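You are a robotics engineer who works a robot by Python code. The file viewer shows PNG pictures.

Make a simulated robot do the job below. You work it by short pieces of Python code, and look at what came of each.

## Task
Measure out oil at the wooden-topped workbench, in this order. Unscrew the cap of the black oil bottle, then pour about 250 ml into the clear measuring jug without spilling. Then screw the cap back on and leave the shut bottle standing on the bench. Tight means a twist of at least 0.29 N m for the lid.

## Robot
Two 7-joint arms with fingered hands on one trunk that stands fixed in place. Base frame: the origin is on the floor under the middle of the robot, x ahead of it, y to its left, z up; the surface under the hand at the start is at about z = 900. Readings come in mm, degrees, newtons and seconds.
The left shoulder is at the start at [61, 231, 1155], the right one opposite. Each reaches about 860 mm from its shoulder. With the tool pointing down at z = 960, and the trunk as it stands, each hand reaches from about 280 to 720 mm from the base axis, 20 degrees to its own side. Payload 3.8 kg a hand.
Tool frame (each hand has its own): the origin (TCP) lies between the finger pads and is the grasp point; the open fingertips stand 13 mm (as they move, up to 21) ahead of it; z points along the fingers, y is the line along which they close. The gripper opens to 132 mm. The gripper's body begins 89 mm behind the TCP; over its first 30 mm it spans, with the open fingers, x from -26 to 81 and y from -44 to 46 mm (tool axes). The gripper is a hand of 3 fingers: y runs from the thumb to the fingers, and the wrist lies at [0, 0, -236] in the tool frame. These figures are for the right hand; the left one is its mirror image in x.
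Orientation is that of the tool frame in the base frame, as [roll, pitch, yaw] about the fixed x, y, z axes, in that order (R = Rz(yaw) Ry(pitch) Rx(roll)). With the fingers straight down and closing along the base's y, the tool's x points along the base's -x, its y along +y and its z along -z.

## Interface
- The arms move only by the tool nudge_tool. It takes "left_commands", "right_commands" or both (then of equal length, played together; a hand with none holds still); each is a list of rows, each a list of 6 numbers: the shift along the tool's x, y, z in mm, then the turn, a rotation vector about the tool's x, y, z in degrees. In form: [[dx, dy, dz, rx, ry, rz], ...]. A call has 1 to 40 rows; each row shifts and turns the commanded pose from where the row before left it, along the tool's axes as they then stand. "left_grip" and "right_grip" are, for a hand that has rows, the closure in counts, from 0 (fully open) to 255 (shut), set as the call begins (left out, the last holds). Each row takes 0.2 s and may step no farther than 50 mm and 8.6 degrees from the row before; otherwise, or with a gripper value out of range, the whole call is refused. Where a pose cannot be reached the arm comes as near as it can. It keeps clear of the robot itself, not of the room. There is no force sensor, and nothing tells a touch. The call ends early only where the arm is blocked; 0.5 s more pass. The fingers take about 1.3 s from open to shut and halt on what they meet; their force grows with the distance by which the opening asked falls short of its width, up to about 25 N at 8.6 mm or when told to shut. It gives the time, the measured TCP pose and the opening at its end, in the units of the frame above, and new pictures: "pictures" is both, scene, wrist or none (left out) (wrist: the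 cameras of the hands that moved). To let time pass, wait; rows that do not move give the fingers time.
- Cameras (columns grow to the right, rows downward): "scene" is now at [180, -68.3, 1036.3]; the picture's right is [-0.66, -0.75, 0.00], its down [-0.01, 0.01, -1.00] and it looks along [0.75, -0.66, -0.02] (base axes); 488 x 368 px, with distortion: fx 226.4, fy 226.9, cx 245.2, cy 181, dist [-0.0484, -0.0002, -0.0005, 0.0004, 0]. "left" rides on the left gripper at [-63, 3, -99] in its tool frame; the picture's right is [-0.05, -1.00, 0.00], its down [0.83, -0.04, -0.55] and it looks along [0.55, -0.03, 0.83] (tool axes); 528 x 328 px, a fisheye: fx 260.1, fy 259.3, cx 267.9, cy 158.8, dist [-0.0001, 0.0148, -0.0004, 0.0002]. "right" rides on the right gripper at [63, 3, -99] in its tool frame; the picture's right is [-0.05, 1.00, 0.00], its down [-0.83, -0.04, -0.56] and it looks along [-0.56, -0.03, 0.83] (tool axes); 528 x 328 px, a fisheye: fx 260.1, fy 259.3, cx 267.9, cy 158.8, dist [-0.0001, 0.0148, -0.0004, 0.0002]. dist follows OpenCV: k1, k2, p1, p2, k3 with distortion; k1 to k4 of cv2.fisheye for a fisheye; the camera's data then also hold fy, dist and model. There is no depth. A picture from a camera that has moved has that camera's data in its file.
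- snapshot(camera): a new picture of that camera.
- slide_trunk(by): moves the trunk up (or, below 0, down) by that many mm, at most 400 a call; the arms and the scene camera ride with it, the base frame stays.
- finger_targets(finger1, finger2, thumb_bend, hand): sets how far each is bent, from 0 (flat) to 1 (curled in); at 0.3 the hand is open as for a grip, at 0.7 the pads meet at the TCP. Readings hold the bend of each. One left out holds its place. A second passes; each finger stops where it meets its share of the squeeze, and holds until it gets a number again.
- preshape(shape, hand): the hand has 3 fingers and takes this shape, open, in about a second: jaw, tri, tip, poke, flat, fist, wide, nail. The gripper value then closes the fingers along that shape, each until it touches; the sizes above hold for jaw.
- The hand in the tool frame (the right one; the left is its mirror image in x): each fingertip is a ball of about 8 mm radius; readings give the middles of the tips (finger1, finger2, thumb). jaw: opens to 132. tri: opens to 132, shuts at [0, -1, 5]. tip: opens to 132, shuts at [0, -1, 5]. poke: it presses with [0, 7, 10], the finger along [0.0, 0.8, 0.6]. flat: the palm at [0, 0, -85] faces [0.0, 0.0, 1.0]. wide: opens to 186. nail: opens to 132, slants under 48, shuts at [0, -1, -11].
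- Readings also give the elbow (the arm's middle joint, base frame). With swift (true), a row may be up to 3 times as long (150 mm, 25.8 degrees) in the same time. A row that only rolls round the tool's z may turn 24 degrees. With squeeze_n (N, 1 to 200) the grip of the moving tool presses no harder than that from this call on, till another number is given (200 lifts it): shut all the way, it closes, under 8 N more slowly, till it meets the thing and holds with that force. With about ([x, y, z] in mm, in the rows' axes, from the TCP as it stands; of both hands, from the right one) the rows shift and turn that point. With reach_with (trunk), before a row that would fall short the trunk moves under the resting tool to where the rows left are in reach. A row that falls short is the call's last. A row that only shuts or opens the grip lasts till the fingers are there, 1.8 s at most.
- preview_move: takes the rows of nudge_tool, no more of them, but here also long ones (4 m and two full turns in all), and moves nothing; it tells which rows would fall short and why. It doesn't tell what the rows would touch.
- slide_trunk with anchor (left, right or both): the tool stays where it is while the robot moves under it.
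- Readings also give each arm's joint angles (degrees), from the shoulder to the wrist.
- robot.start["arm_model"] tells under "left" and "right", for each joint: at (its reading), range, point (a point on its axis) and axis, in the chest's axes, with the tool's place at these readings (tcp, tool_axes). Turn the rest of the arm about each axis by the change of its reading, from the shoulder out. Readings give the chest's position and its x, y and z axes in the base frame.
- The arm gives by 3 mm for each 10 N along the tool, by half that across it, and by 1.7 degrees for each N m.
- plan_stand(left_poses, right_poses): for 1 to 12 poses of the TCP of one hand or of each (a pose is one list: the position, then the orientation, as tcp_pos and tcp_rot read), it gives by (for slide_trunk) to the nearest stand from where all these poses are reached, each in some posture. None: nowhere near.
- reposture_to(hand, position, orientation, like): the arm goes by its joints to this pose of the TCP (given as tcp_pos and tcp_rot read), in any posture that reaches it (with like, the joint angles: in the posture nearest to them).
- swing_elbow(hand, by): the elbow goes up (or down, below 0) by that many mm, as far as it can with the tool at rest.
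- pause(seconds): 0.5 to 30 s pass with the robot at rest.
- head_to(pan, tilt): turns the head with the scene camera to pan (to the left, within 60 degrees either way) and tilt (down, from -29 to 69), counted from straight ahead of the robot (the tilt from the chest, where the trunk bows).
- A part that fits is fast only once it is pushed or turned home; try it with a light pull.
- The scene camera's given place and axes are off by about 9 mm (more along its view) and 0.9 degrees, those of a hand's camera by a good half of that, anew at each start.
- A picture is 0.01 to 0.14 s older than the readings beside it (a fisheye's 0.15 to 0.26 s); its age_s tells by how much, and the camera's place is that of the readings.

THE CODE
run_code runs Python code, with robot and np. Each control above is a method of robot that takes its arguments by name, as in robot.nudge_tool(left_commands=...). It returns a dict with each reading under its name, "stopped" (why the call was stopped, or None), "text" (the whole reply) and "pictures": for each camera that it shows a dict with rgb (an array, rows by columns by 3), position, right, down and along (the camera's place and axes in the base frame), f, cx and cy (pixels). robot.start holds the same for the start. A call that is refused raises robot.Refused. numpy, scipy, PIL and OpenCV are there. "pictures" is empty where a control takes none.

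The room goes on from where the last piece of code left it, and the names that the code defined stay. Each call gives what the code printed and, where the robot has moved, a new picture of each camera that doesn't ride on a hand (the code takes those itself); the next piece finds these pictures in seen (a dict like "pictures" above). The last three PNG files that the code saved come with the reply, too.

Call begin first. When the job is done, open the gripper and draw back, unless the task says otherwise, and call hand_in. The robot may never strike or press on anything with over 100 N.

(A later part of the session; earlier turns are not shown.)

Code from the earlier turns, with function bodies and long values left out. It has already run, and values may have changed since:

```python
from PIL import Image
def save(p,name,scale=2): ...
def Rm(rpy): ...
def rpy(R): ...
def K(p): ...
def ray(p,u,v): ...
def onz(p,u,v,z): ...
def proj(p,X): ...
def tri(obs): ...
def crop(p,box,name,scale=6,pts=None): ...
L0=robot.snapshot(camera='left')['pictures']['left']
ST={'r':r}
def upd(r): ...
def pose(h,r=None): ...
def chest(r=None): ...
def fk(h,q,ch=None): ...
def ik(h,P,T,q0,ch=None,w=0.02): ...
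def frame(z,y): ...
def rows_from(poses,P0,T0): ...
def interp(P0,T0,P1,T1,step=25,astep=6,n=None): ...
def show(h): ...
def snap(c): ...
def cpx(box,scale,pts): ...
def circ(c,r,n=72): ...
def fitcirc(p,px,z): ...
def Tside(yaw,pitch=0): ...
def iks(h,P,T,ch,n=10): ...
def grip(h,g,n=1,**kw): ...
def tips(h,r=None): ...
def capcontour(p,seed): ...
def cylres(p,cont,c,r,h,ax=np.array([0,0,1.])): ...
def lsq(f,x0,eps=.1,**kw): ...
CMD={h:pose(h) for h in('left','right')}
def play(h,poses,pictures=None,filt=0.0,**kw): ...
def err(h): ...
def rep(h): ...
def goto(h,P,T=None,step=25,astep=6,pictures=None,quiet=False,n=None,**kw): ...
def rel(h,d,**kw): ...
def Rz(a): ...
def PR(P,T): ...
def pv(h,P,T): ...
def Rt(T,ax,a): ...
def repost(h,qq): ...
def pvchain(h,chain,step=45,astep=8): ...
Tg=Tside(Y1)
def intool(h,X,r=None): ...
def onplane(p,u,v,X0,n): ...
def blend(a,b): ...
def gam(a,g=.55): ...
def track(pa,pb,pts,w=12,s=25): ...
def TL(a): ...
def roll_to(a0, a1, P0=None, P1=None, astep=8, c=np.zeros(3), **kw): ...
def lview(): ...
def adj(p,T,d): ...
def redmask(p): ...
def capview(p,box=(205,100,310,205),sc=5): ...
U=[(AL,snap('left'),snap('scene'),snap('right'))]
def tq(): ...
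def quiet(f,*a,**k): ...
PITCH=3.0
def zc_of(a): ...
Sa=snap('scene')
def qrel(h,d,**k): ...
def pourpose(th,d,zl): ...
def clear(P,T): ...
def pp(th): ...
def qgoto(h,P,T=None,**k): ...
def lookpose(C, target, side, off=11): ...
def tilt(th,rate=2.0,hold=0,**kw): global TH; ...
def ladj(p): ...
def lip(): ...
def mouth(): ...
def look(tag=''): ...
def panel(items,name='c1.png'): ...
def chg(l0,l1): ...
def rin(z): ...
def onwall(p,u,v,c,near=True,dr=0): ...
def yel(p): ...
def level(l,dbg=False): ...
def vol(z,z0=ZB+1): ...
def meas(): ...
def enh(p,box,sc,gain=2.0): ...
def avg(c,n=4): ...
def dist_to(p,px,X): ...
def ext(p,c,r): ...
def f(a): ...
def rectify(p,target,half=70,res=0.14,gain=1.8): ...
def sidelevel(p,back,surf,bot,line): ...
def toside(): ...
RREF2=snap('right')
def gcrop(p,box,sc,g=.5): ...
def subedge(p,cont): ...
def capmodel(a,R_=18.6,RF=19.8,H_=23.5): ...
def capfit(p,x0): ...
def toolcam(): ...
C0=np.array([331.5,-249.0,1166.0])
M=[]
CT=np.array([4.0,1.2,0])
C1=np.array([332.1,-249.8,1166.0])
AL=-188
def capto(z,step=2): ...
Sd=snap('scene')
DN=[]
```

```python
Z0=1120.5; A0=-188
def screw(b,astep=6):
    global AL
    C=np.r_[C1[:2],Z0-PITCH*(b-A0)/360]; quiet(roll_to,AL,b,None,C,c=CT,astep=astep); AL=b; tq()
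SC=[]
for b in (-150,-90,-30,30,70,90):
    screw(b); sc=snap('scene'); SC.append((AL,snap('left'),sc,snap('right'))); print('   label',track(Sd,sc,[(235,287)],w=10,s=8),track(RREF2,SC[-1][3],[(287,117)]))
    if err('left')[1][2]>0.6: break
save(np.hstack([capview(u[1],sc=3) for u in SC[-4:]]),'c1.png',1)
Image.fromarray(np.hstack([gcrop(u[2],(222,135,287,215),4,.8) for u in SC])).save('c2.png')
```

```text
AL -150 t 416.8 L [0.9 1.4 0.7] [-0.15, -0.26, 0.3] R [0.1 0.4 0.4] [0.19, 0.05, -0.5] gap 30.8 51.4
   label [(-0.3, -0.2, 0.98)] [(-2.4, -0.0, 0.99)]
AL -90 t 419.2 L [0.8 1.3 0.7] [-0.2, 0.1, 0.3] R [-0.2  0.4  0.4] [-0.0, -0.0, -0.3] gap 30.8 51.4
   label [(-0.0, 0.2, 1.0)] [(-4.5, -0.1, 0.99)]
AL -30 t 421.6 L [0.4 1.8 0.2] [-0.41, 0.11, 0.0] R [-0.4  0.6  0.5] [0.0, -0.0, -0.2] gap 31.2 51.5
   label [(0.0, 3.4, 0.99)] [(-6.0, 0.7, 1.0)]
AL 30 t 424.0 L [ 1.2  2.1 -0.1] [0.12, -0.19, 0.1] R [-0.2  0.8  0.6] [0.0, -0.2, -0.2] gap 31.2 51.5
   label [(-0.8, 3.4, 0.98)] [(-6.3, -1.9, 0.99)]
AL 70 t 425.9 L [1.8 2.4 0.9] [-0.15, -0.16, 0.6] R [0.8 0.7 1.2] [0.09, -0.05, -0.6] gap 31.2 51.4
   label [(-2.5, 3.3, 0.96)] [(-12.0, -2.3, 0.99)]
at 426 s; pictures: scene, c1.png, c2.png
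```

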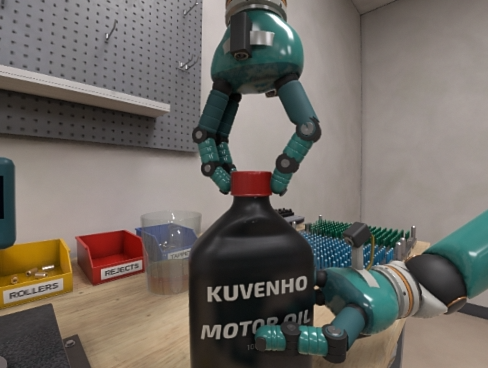

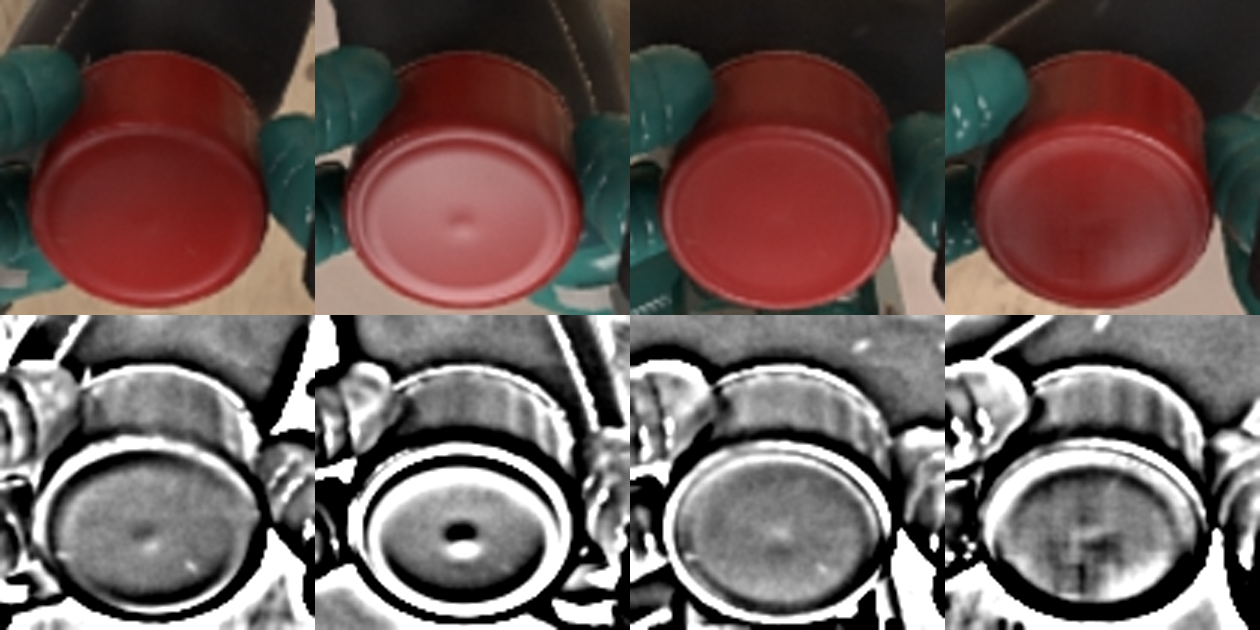

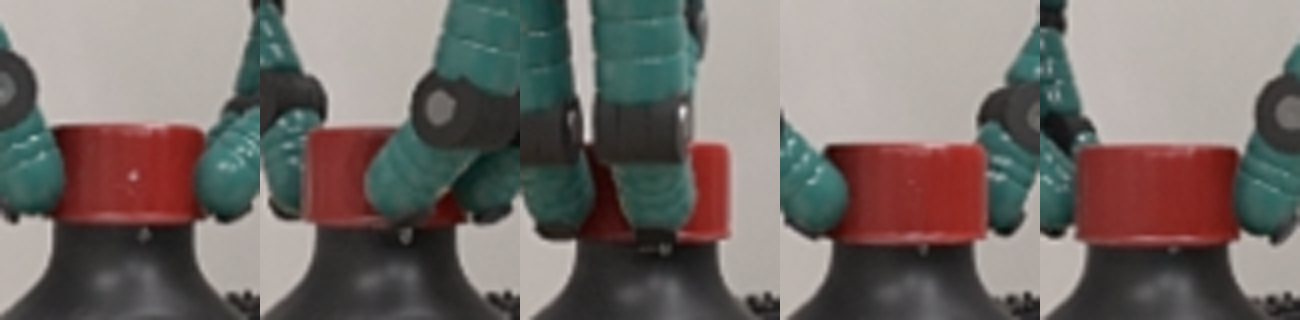

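```python
for b in range(74,112,4):
    screw(b,2); SC.append((AL,snap('left'),snap('scene'),snap('right'))); print('   ',track(RREF2,SC[-1][3],[(287,117)],s=35),ST['r']['left_fingertips'])
    tl=err('left')[1][2]-0.1; tr=-(err('right')[1][2]+0.2); print('    twist N m',round(tl/1.7,2),round(tr/1.7,2))
    if (tl+tr)/2>0.95: break
save(np.hstack([capview(u[1],sc=4) for u in SC[-3:]]),'c1.png',1)
```

```text
AL 74 t 426.7 L [ 1.1  1.1 -0.2] [-0.19, -0.06, 0.7] R [-0.3  0.2 -0.2] [0.2, 0.04, -0.8] gap 31.2 51.4
    [(-14.4, -1.4, 0.99)] [[-12.1, 19.8, 4.0], [12.6, 24.6, 4.3], [0.4, -22.2, 4.1]]
    twist N m 0.35 0.35
AL 78 t 427.4 L [ 1.2  1.  -0.2] [-0.27, -0.16, 0.7] R [-0.   0.2 -0.2] [0.0, 0.0, -0.8] gap 31.2 51.4
    [(-16.1, -1.1, 0.99)] [[-12.1, 19.8, 4.0], [12.6, 24.6, 4.3], [0.4, -22.2, 4.1]]
    twist N m 0.35 0.35
AL 82 t 428.0 L [1.  2.1 1.2] [-0.17, -0.23, 1.0] R [0.1 0.5 0. ] [0.0, -0.0, -1.0] gap 31.2 51.4
    [(-18.3, -1.2, 0.98)] [[-12.1, 19.8, 4.0], [12.6, 24.6, 4.3], [0.4, -22.2, 4.1]]
    twist N m 0.53 0.47
AL 86 t 428.7 L [1.1 2.  1. ] [-0.29, -0.12, 1.2] R [ 0.2  0.4 -0.1] [0.09, 0.05, -1.1] gap 31.2 51.5
    [(-20.3, -2.4, 0.98)] [[-12.1, 19.8, 4.0], [12.6, 24.6, 4.3], [0.4, -22.2, 4.1]]
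    twist N m 0.65 0.53
at 429 s; pictures: scene, c1.png
```

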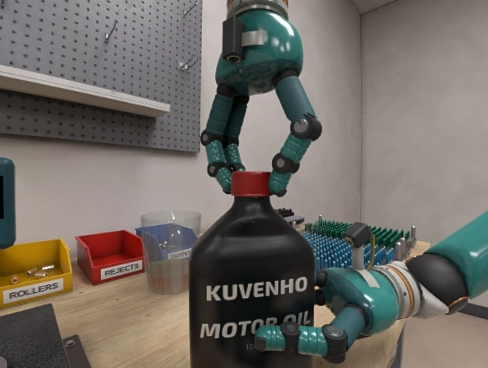

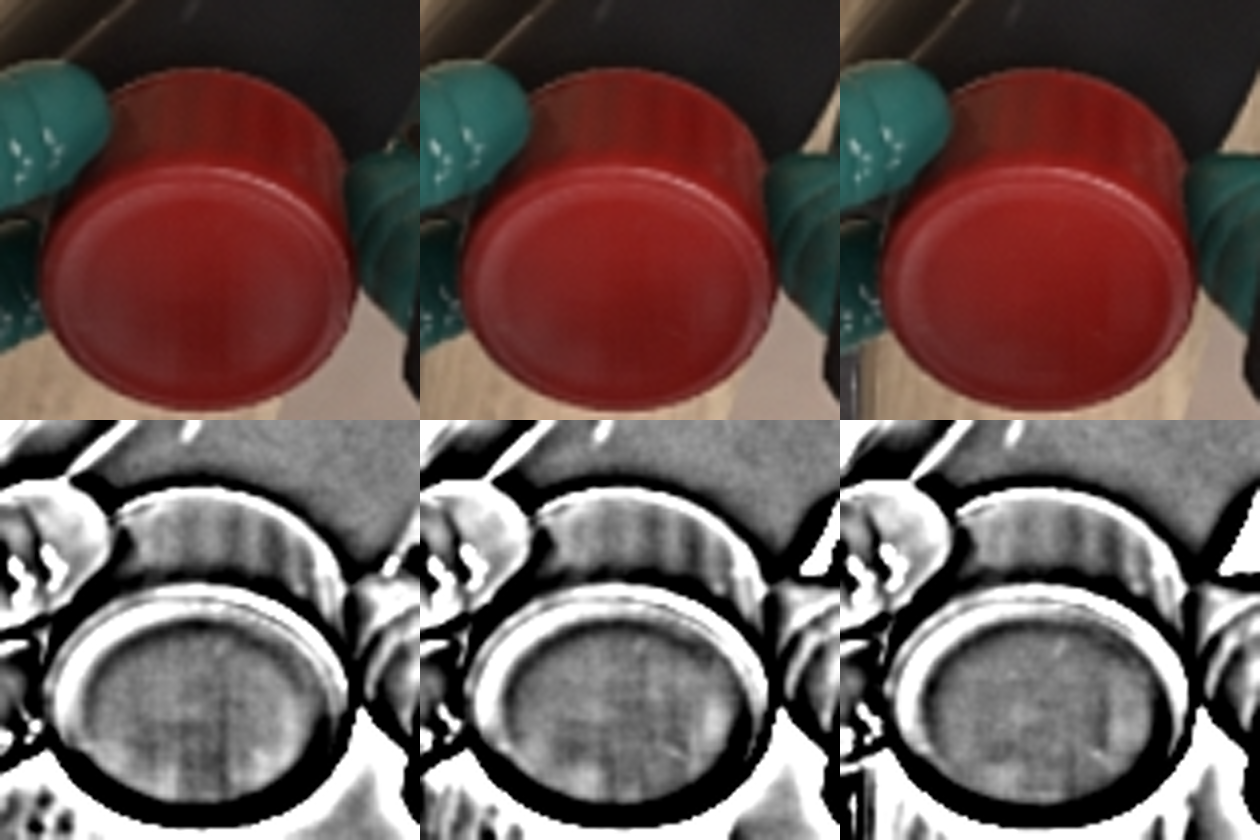

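```python
grip('left',120); tq()
qrel('left',[0,0,15],step=5); qrel('left',[0,0,35],step=12); rep('left')
LF=snap('left')
grip('right',90); grip('right',0); rep('right')
SF=snap('scene')
Image.fromarray(np.hstack([gcrop(p,(180,140,340,368),4,.8) for p in (U[0][2],SF)])).save('c2.png'); save(LF,'l.png',2)
```

```text
left grip 120 gap 69.0 bend [0.49, 0.49, 0.49] tips [[-11.7, 42.6, 3.8], [12.1, 43.3, 5.6], [-0.5, -44.4, 3.9]] [332.3, -251.8, 1119.3] [179.9, 0.3, 94.2]
AL 86 t 430.0 L [1.1 2.1 1.1] [-0.29, -0.12, 0.2] R [-0.   0.1 -0.2] [-0.0, 0.0, -0.2] gap 69.0 51.2
left t 432.0 [331.3, -251.2, 1166.3] [179.9, 0.2, 94.2] gap 69.2 q [134.1, -6.3, -72.6, 37.8, -62.9, 99.7, -100.3] el [229.6, 25.4, 1341.1] chest [-19.6, -0.5, 1184.9]
   meas-cmd [ 0.1  2.7 -1.9] rot [-0.19, -0.11, 0.2] tips [[-11.7, 42.6, 3.8], [12.1, 43.3, 5.6], [-0.5, -44.4, 3.9]]
right grip 90 gap 82.5 bend [0.44, 0.44, 0.45] tips [[11.3, 50.7, 5.5], [-12.7, 50.2, 5.5], [-0.2, -52.6, 4.2]] [330.6, -255.1, 988.5] [-38.9, -89.9, -82.3]
right grip 0 gap 131.6 bend [0.3, 0.3, 0.3] tips [[11.8, 73.6, 5.5], [-11.4, 73.3, 5.7], [0.5, -74.9, 3.8]] [330.6, -255.1, 988.4] [137.3, -90.0, 101.4]
right t 434.5 [330.6, -255.1, 988.4] [137.3, -90.0, 101.4] gap 131.6 q [-12.4, 90.8, -23.4, 120.7, 29.2, 42.6, 119.7] el [-1.0, -566.4, 1172.2] chest [-19.4, -0.4, 1184.8]
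   meas-cmd [-0.2  0.1 -0.2] rot [-0.0, -0.0, -0.3] tips [[11.8, 73.6, 5.5], [-11.4, 73.3, 5.7], [0.5, -74.9, 3.8]]
at 435 s; pictures: scene, c2.png, l.png
```

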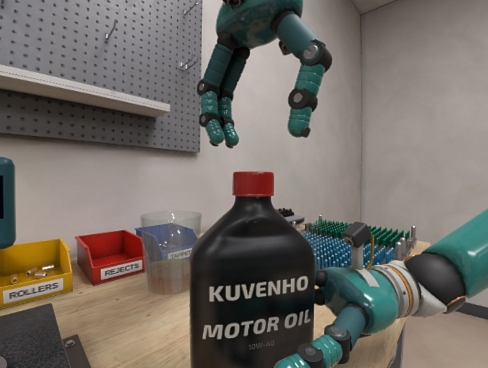

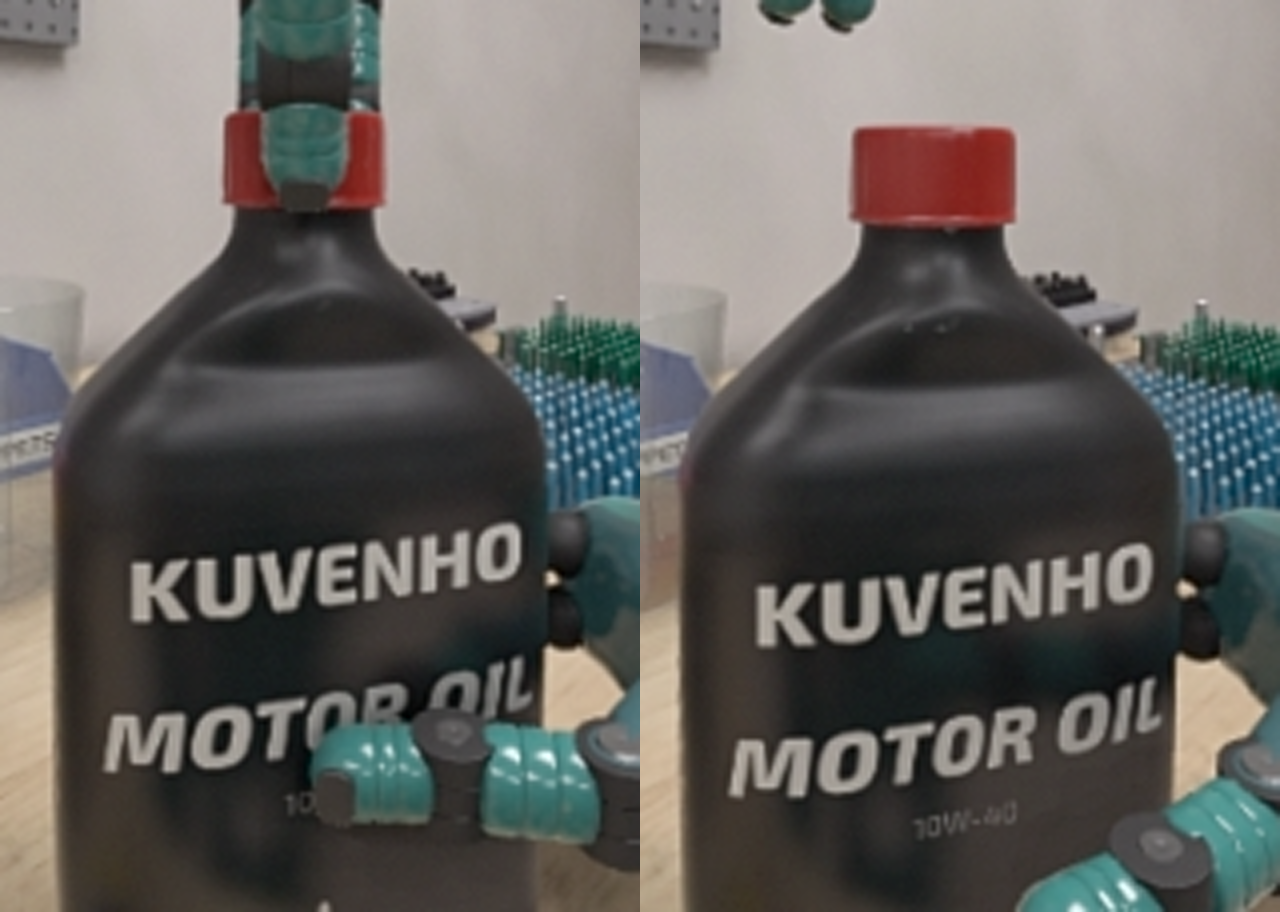

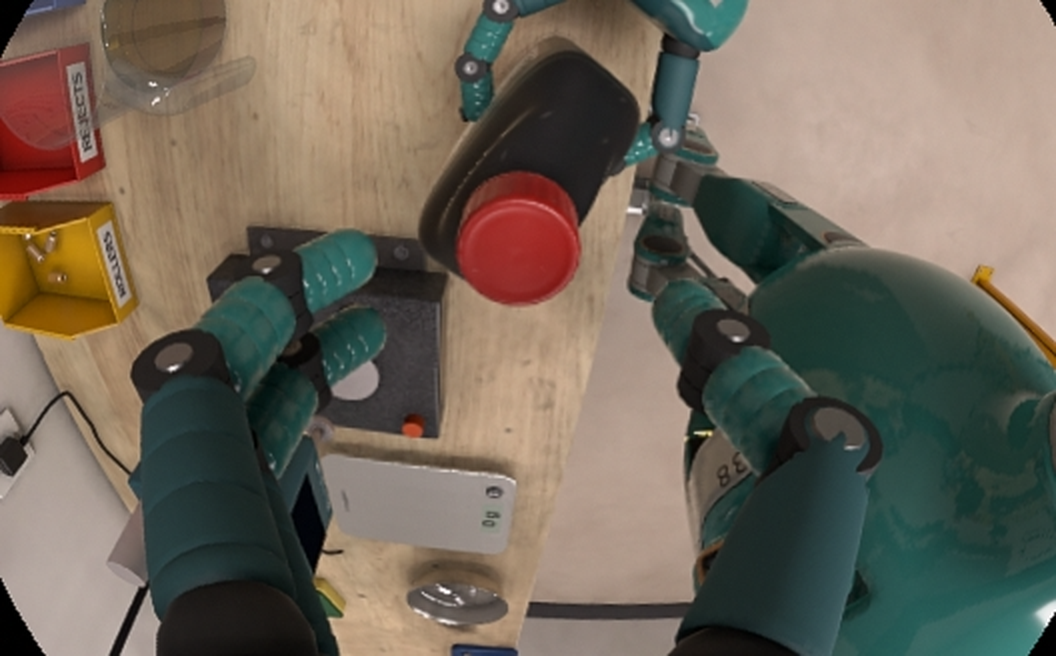

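```python
qgoto('left',[325,-170,1250],TL(40),step=20,astep=7)
qgoto('left',[310,-30,1330],TL(0),step=25,astep=7,left_grip=0); rep('left')
for yaw in (-24,-10,0):
    T=Tside(yaw); P=np.r_[np.array([345,-342])-8*T[:2,2],988.5]
    print(yaw); pvchain('right',[(CMD['right'][0]+[0,0,20],Tg),(np.array([350,-330,1008.]),Tside(30)),(P+[0,0,20],T),(P,T),(P-20*T[:,2]+[0,0,60],T),(P-20*T[:,2]+[0,0,190],T)])
```

```text
left t 438.2 [308.9, -27.0, 1328.2] [-179.6, 0.2, -180.0] gap 131.7 q [143.5, 38.4, -79.1, 76.6, -42.4, 105.5, -13.0] el [225.9, 243.4, 1459.9] chest [-20.2, 0.8, 1185.0]
   meas-cmd [-1.1  3.  -1.8] rot [-0.4, -0.2, -0.0] tips [[-12.3, 74.1, 5.3], [12.2, 73.4, 4.7], [0.1, -75.2, 2.9]]
-24
right hand would fall short: row 3, 4, 5, 6 (row 3: joint 4 at its end (1 is at the shoulder); short by 9.0 mm and 31.0 degrees; the last pose is in reach with the trunk moved by -250.0 mm; with reach_with the robot looks for a place from which the rows are in reach)
right fingertips at the last pose, as now bent (base frame): [[294.0, -400.0, 1190.0], [294.0, -400.0, 1166.0], [354.0, -264.0, 1178.0]]
-10
right hand would fall short: row 3, 4, 5, 6 (row 3: joint 4 at its end (1 is at the shoulder); short by 7.0 mm and 18.0 degrees; the last pose is in reach with the trunk moved by -250.0 mm; with reach_with the robot looks for a place from which the rows are in reach)
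right fingertips at the last pose, as now bent (base frame): [[309.0, -411.0, 1190.0], [309.0, -411.0, 1166.0], [334.0, -264.0, 1178.0]]
0
right hand would fall short: row 3, 5, 6 (row 3: joint 4 at its end (1 is at the shoulder); short by 4.0 mm and 8.0 degrees; the last pose is in reach with the trunk moved by -250.0 mm; with reach_with the robot looks for a place from which the rows are in reach)
right fingertips at the last pose, as now bent (base frame): [[322.0, -416.0, 1190.0], [322.0, -416.0, 1166.0], [321.0, -267.0, 1178.0]]
at 438 s; pictures: scene
```

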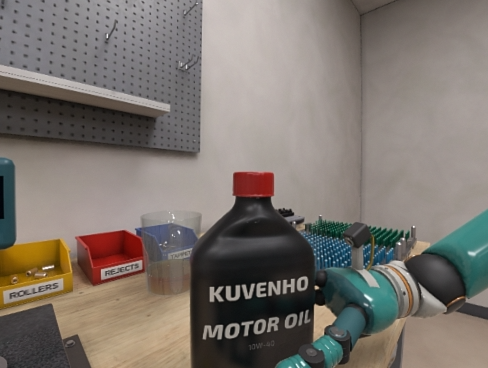

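```python
qgoto('right',CMD['right'][0]-115*Tg[:,2],Tg,step=12)
qgoto('right',CMD['right'][0]+[0,-40,140],Tg,step=20); rep('right')
qgoto('right',[400,-500,1170],Tside(25,12),step=20,astep=5); rep('right')
RF=snap('right'); save(RF,'r.png',2)
r=upd(robot.head_to(pan=-35,tilt=12)); save(r['pictures']['scene'],'s.png',3)
LF2=snap('left'); save(np.vstack([L0['rgb'],LF2['rgb']]),'l.png',2)
```

```text
right t 442.6 [271.1, -393.4, 1127.7] [-134.0, -89.9, 12.7] gap 131.7 q [-13.8, 138.5, -53.7, 113.9, 54.5, 99.0, 110.7] el [76.6, -475.3, 1390.1] chest [-19.1, -0.2, 1183.3]
   meas-cmd [-0.5  0.3 -0.9] rot [-0.02, 0.1, -0.3] tips [[11.8, 73.6, 5.5], [-11.4, 73.3, 5.7], [0.5, -74.9, 3.8]]
right t 444.9 [401.1, -500.7, 1167.7] [-179.0, -77.8, 23.9] gap 131.7 q [16.4, 140.7, -60.7, 110.8, 68.5, 57.8, 133.5] el [7.8, -465.9, 1413.8] chest [-17.2, -0.8, 1182.6]
   meas-cmd [ 1.1 -0.7 -2.3] rot [0.11, 0.27, -0.12] tips [[11.8, 73.6, 5.5], [-11.4, 73.3, 5.7], [0.5, -74.9, 3.8]]
at 446 s; pictures: scene, r.png, s.png, l.png
```

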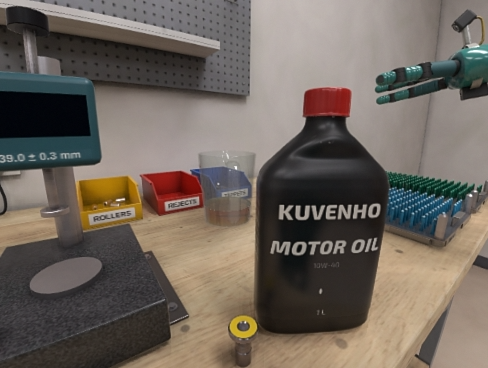

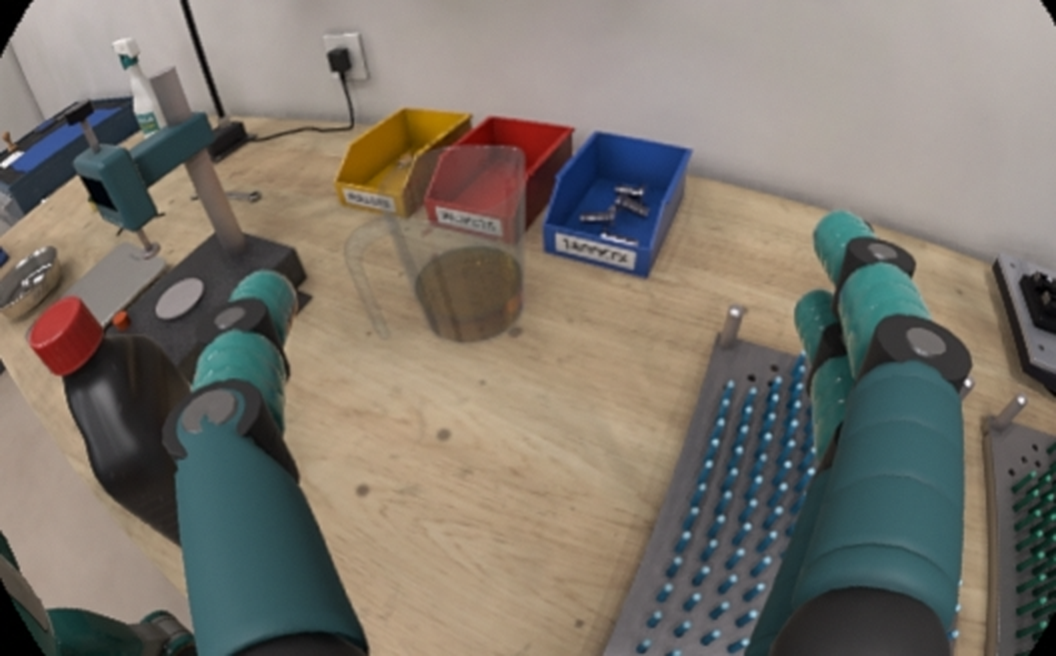

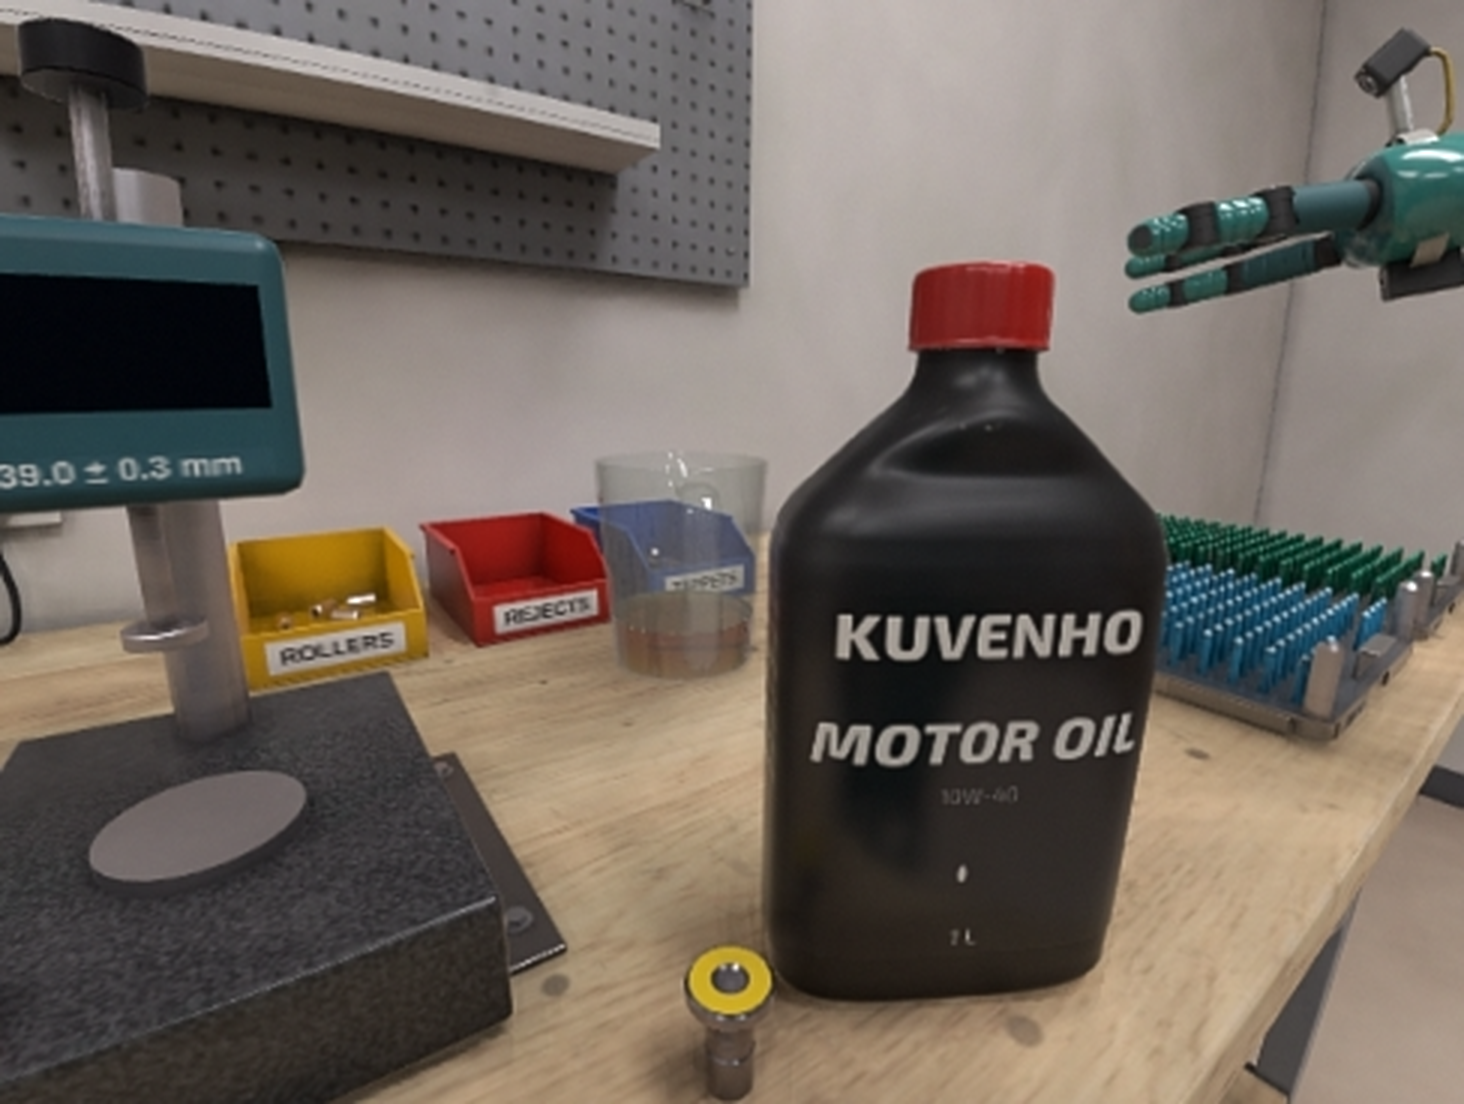

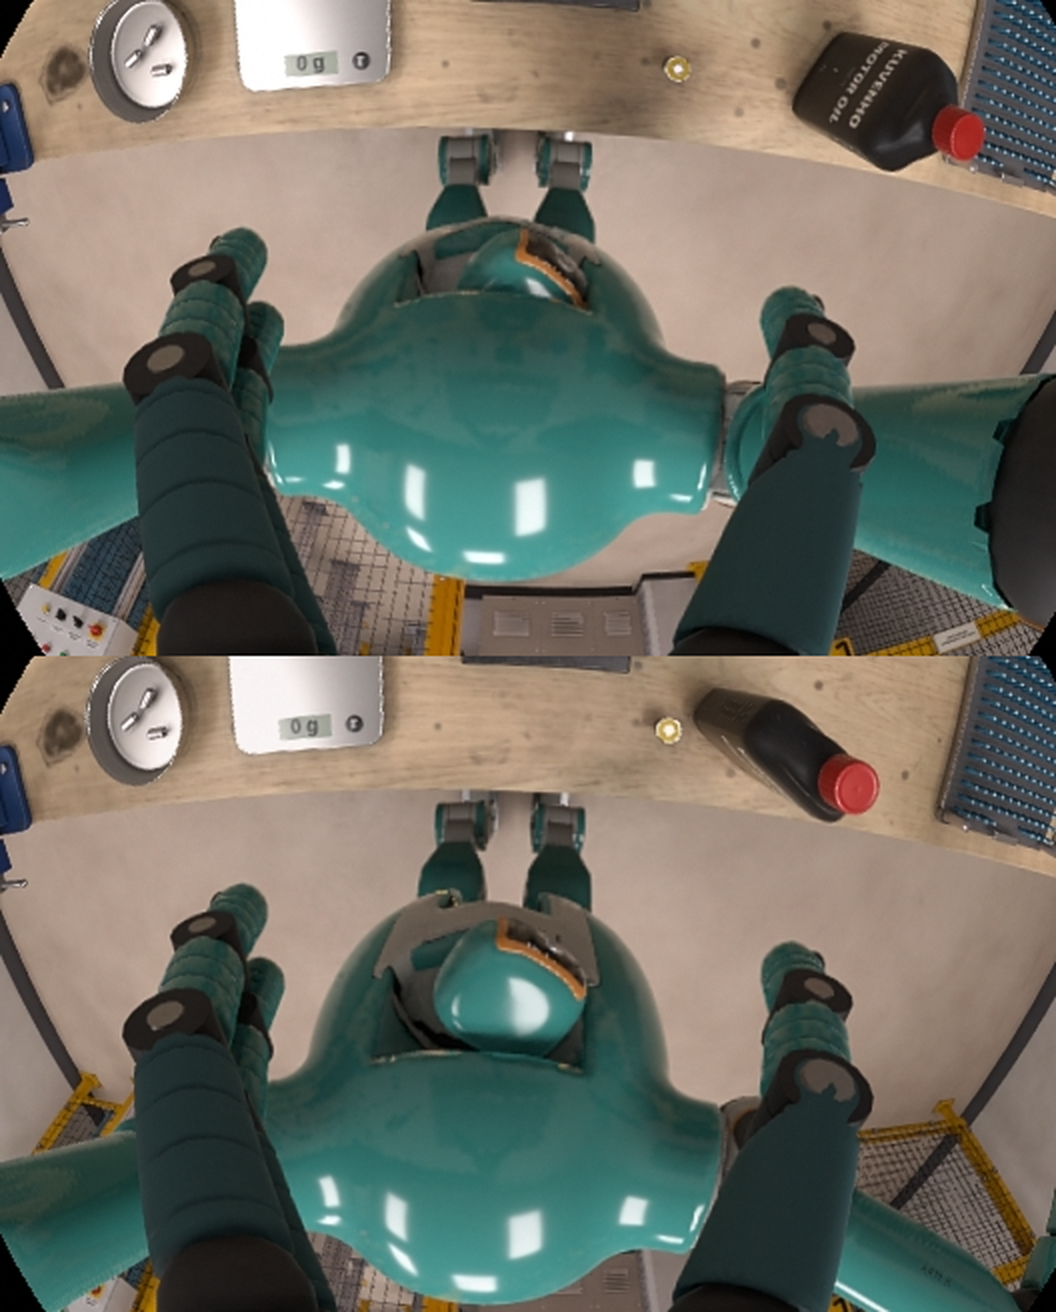

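Request:
hand_in()

```text
Handed in.
```

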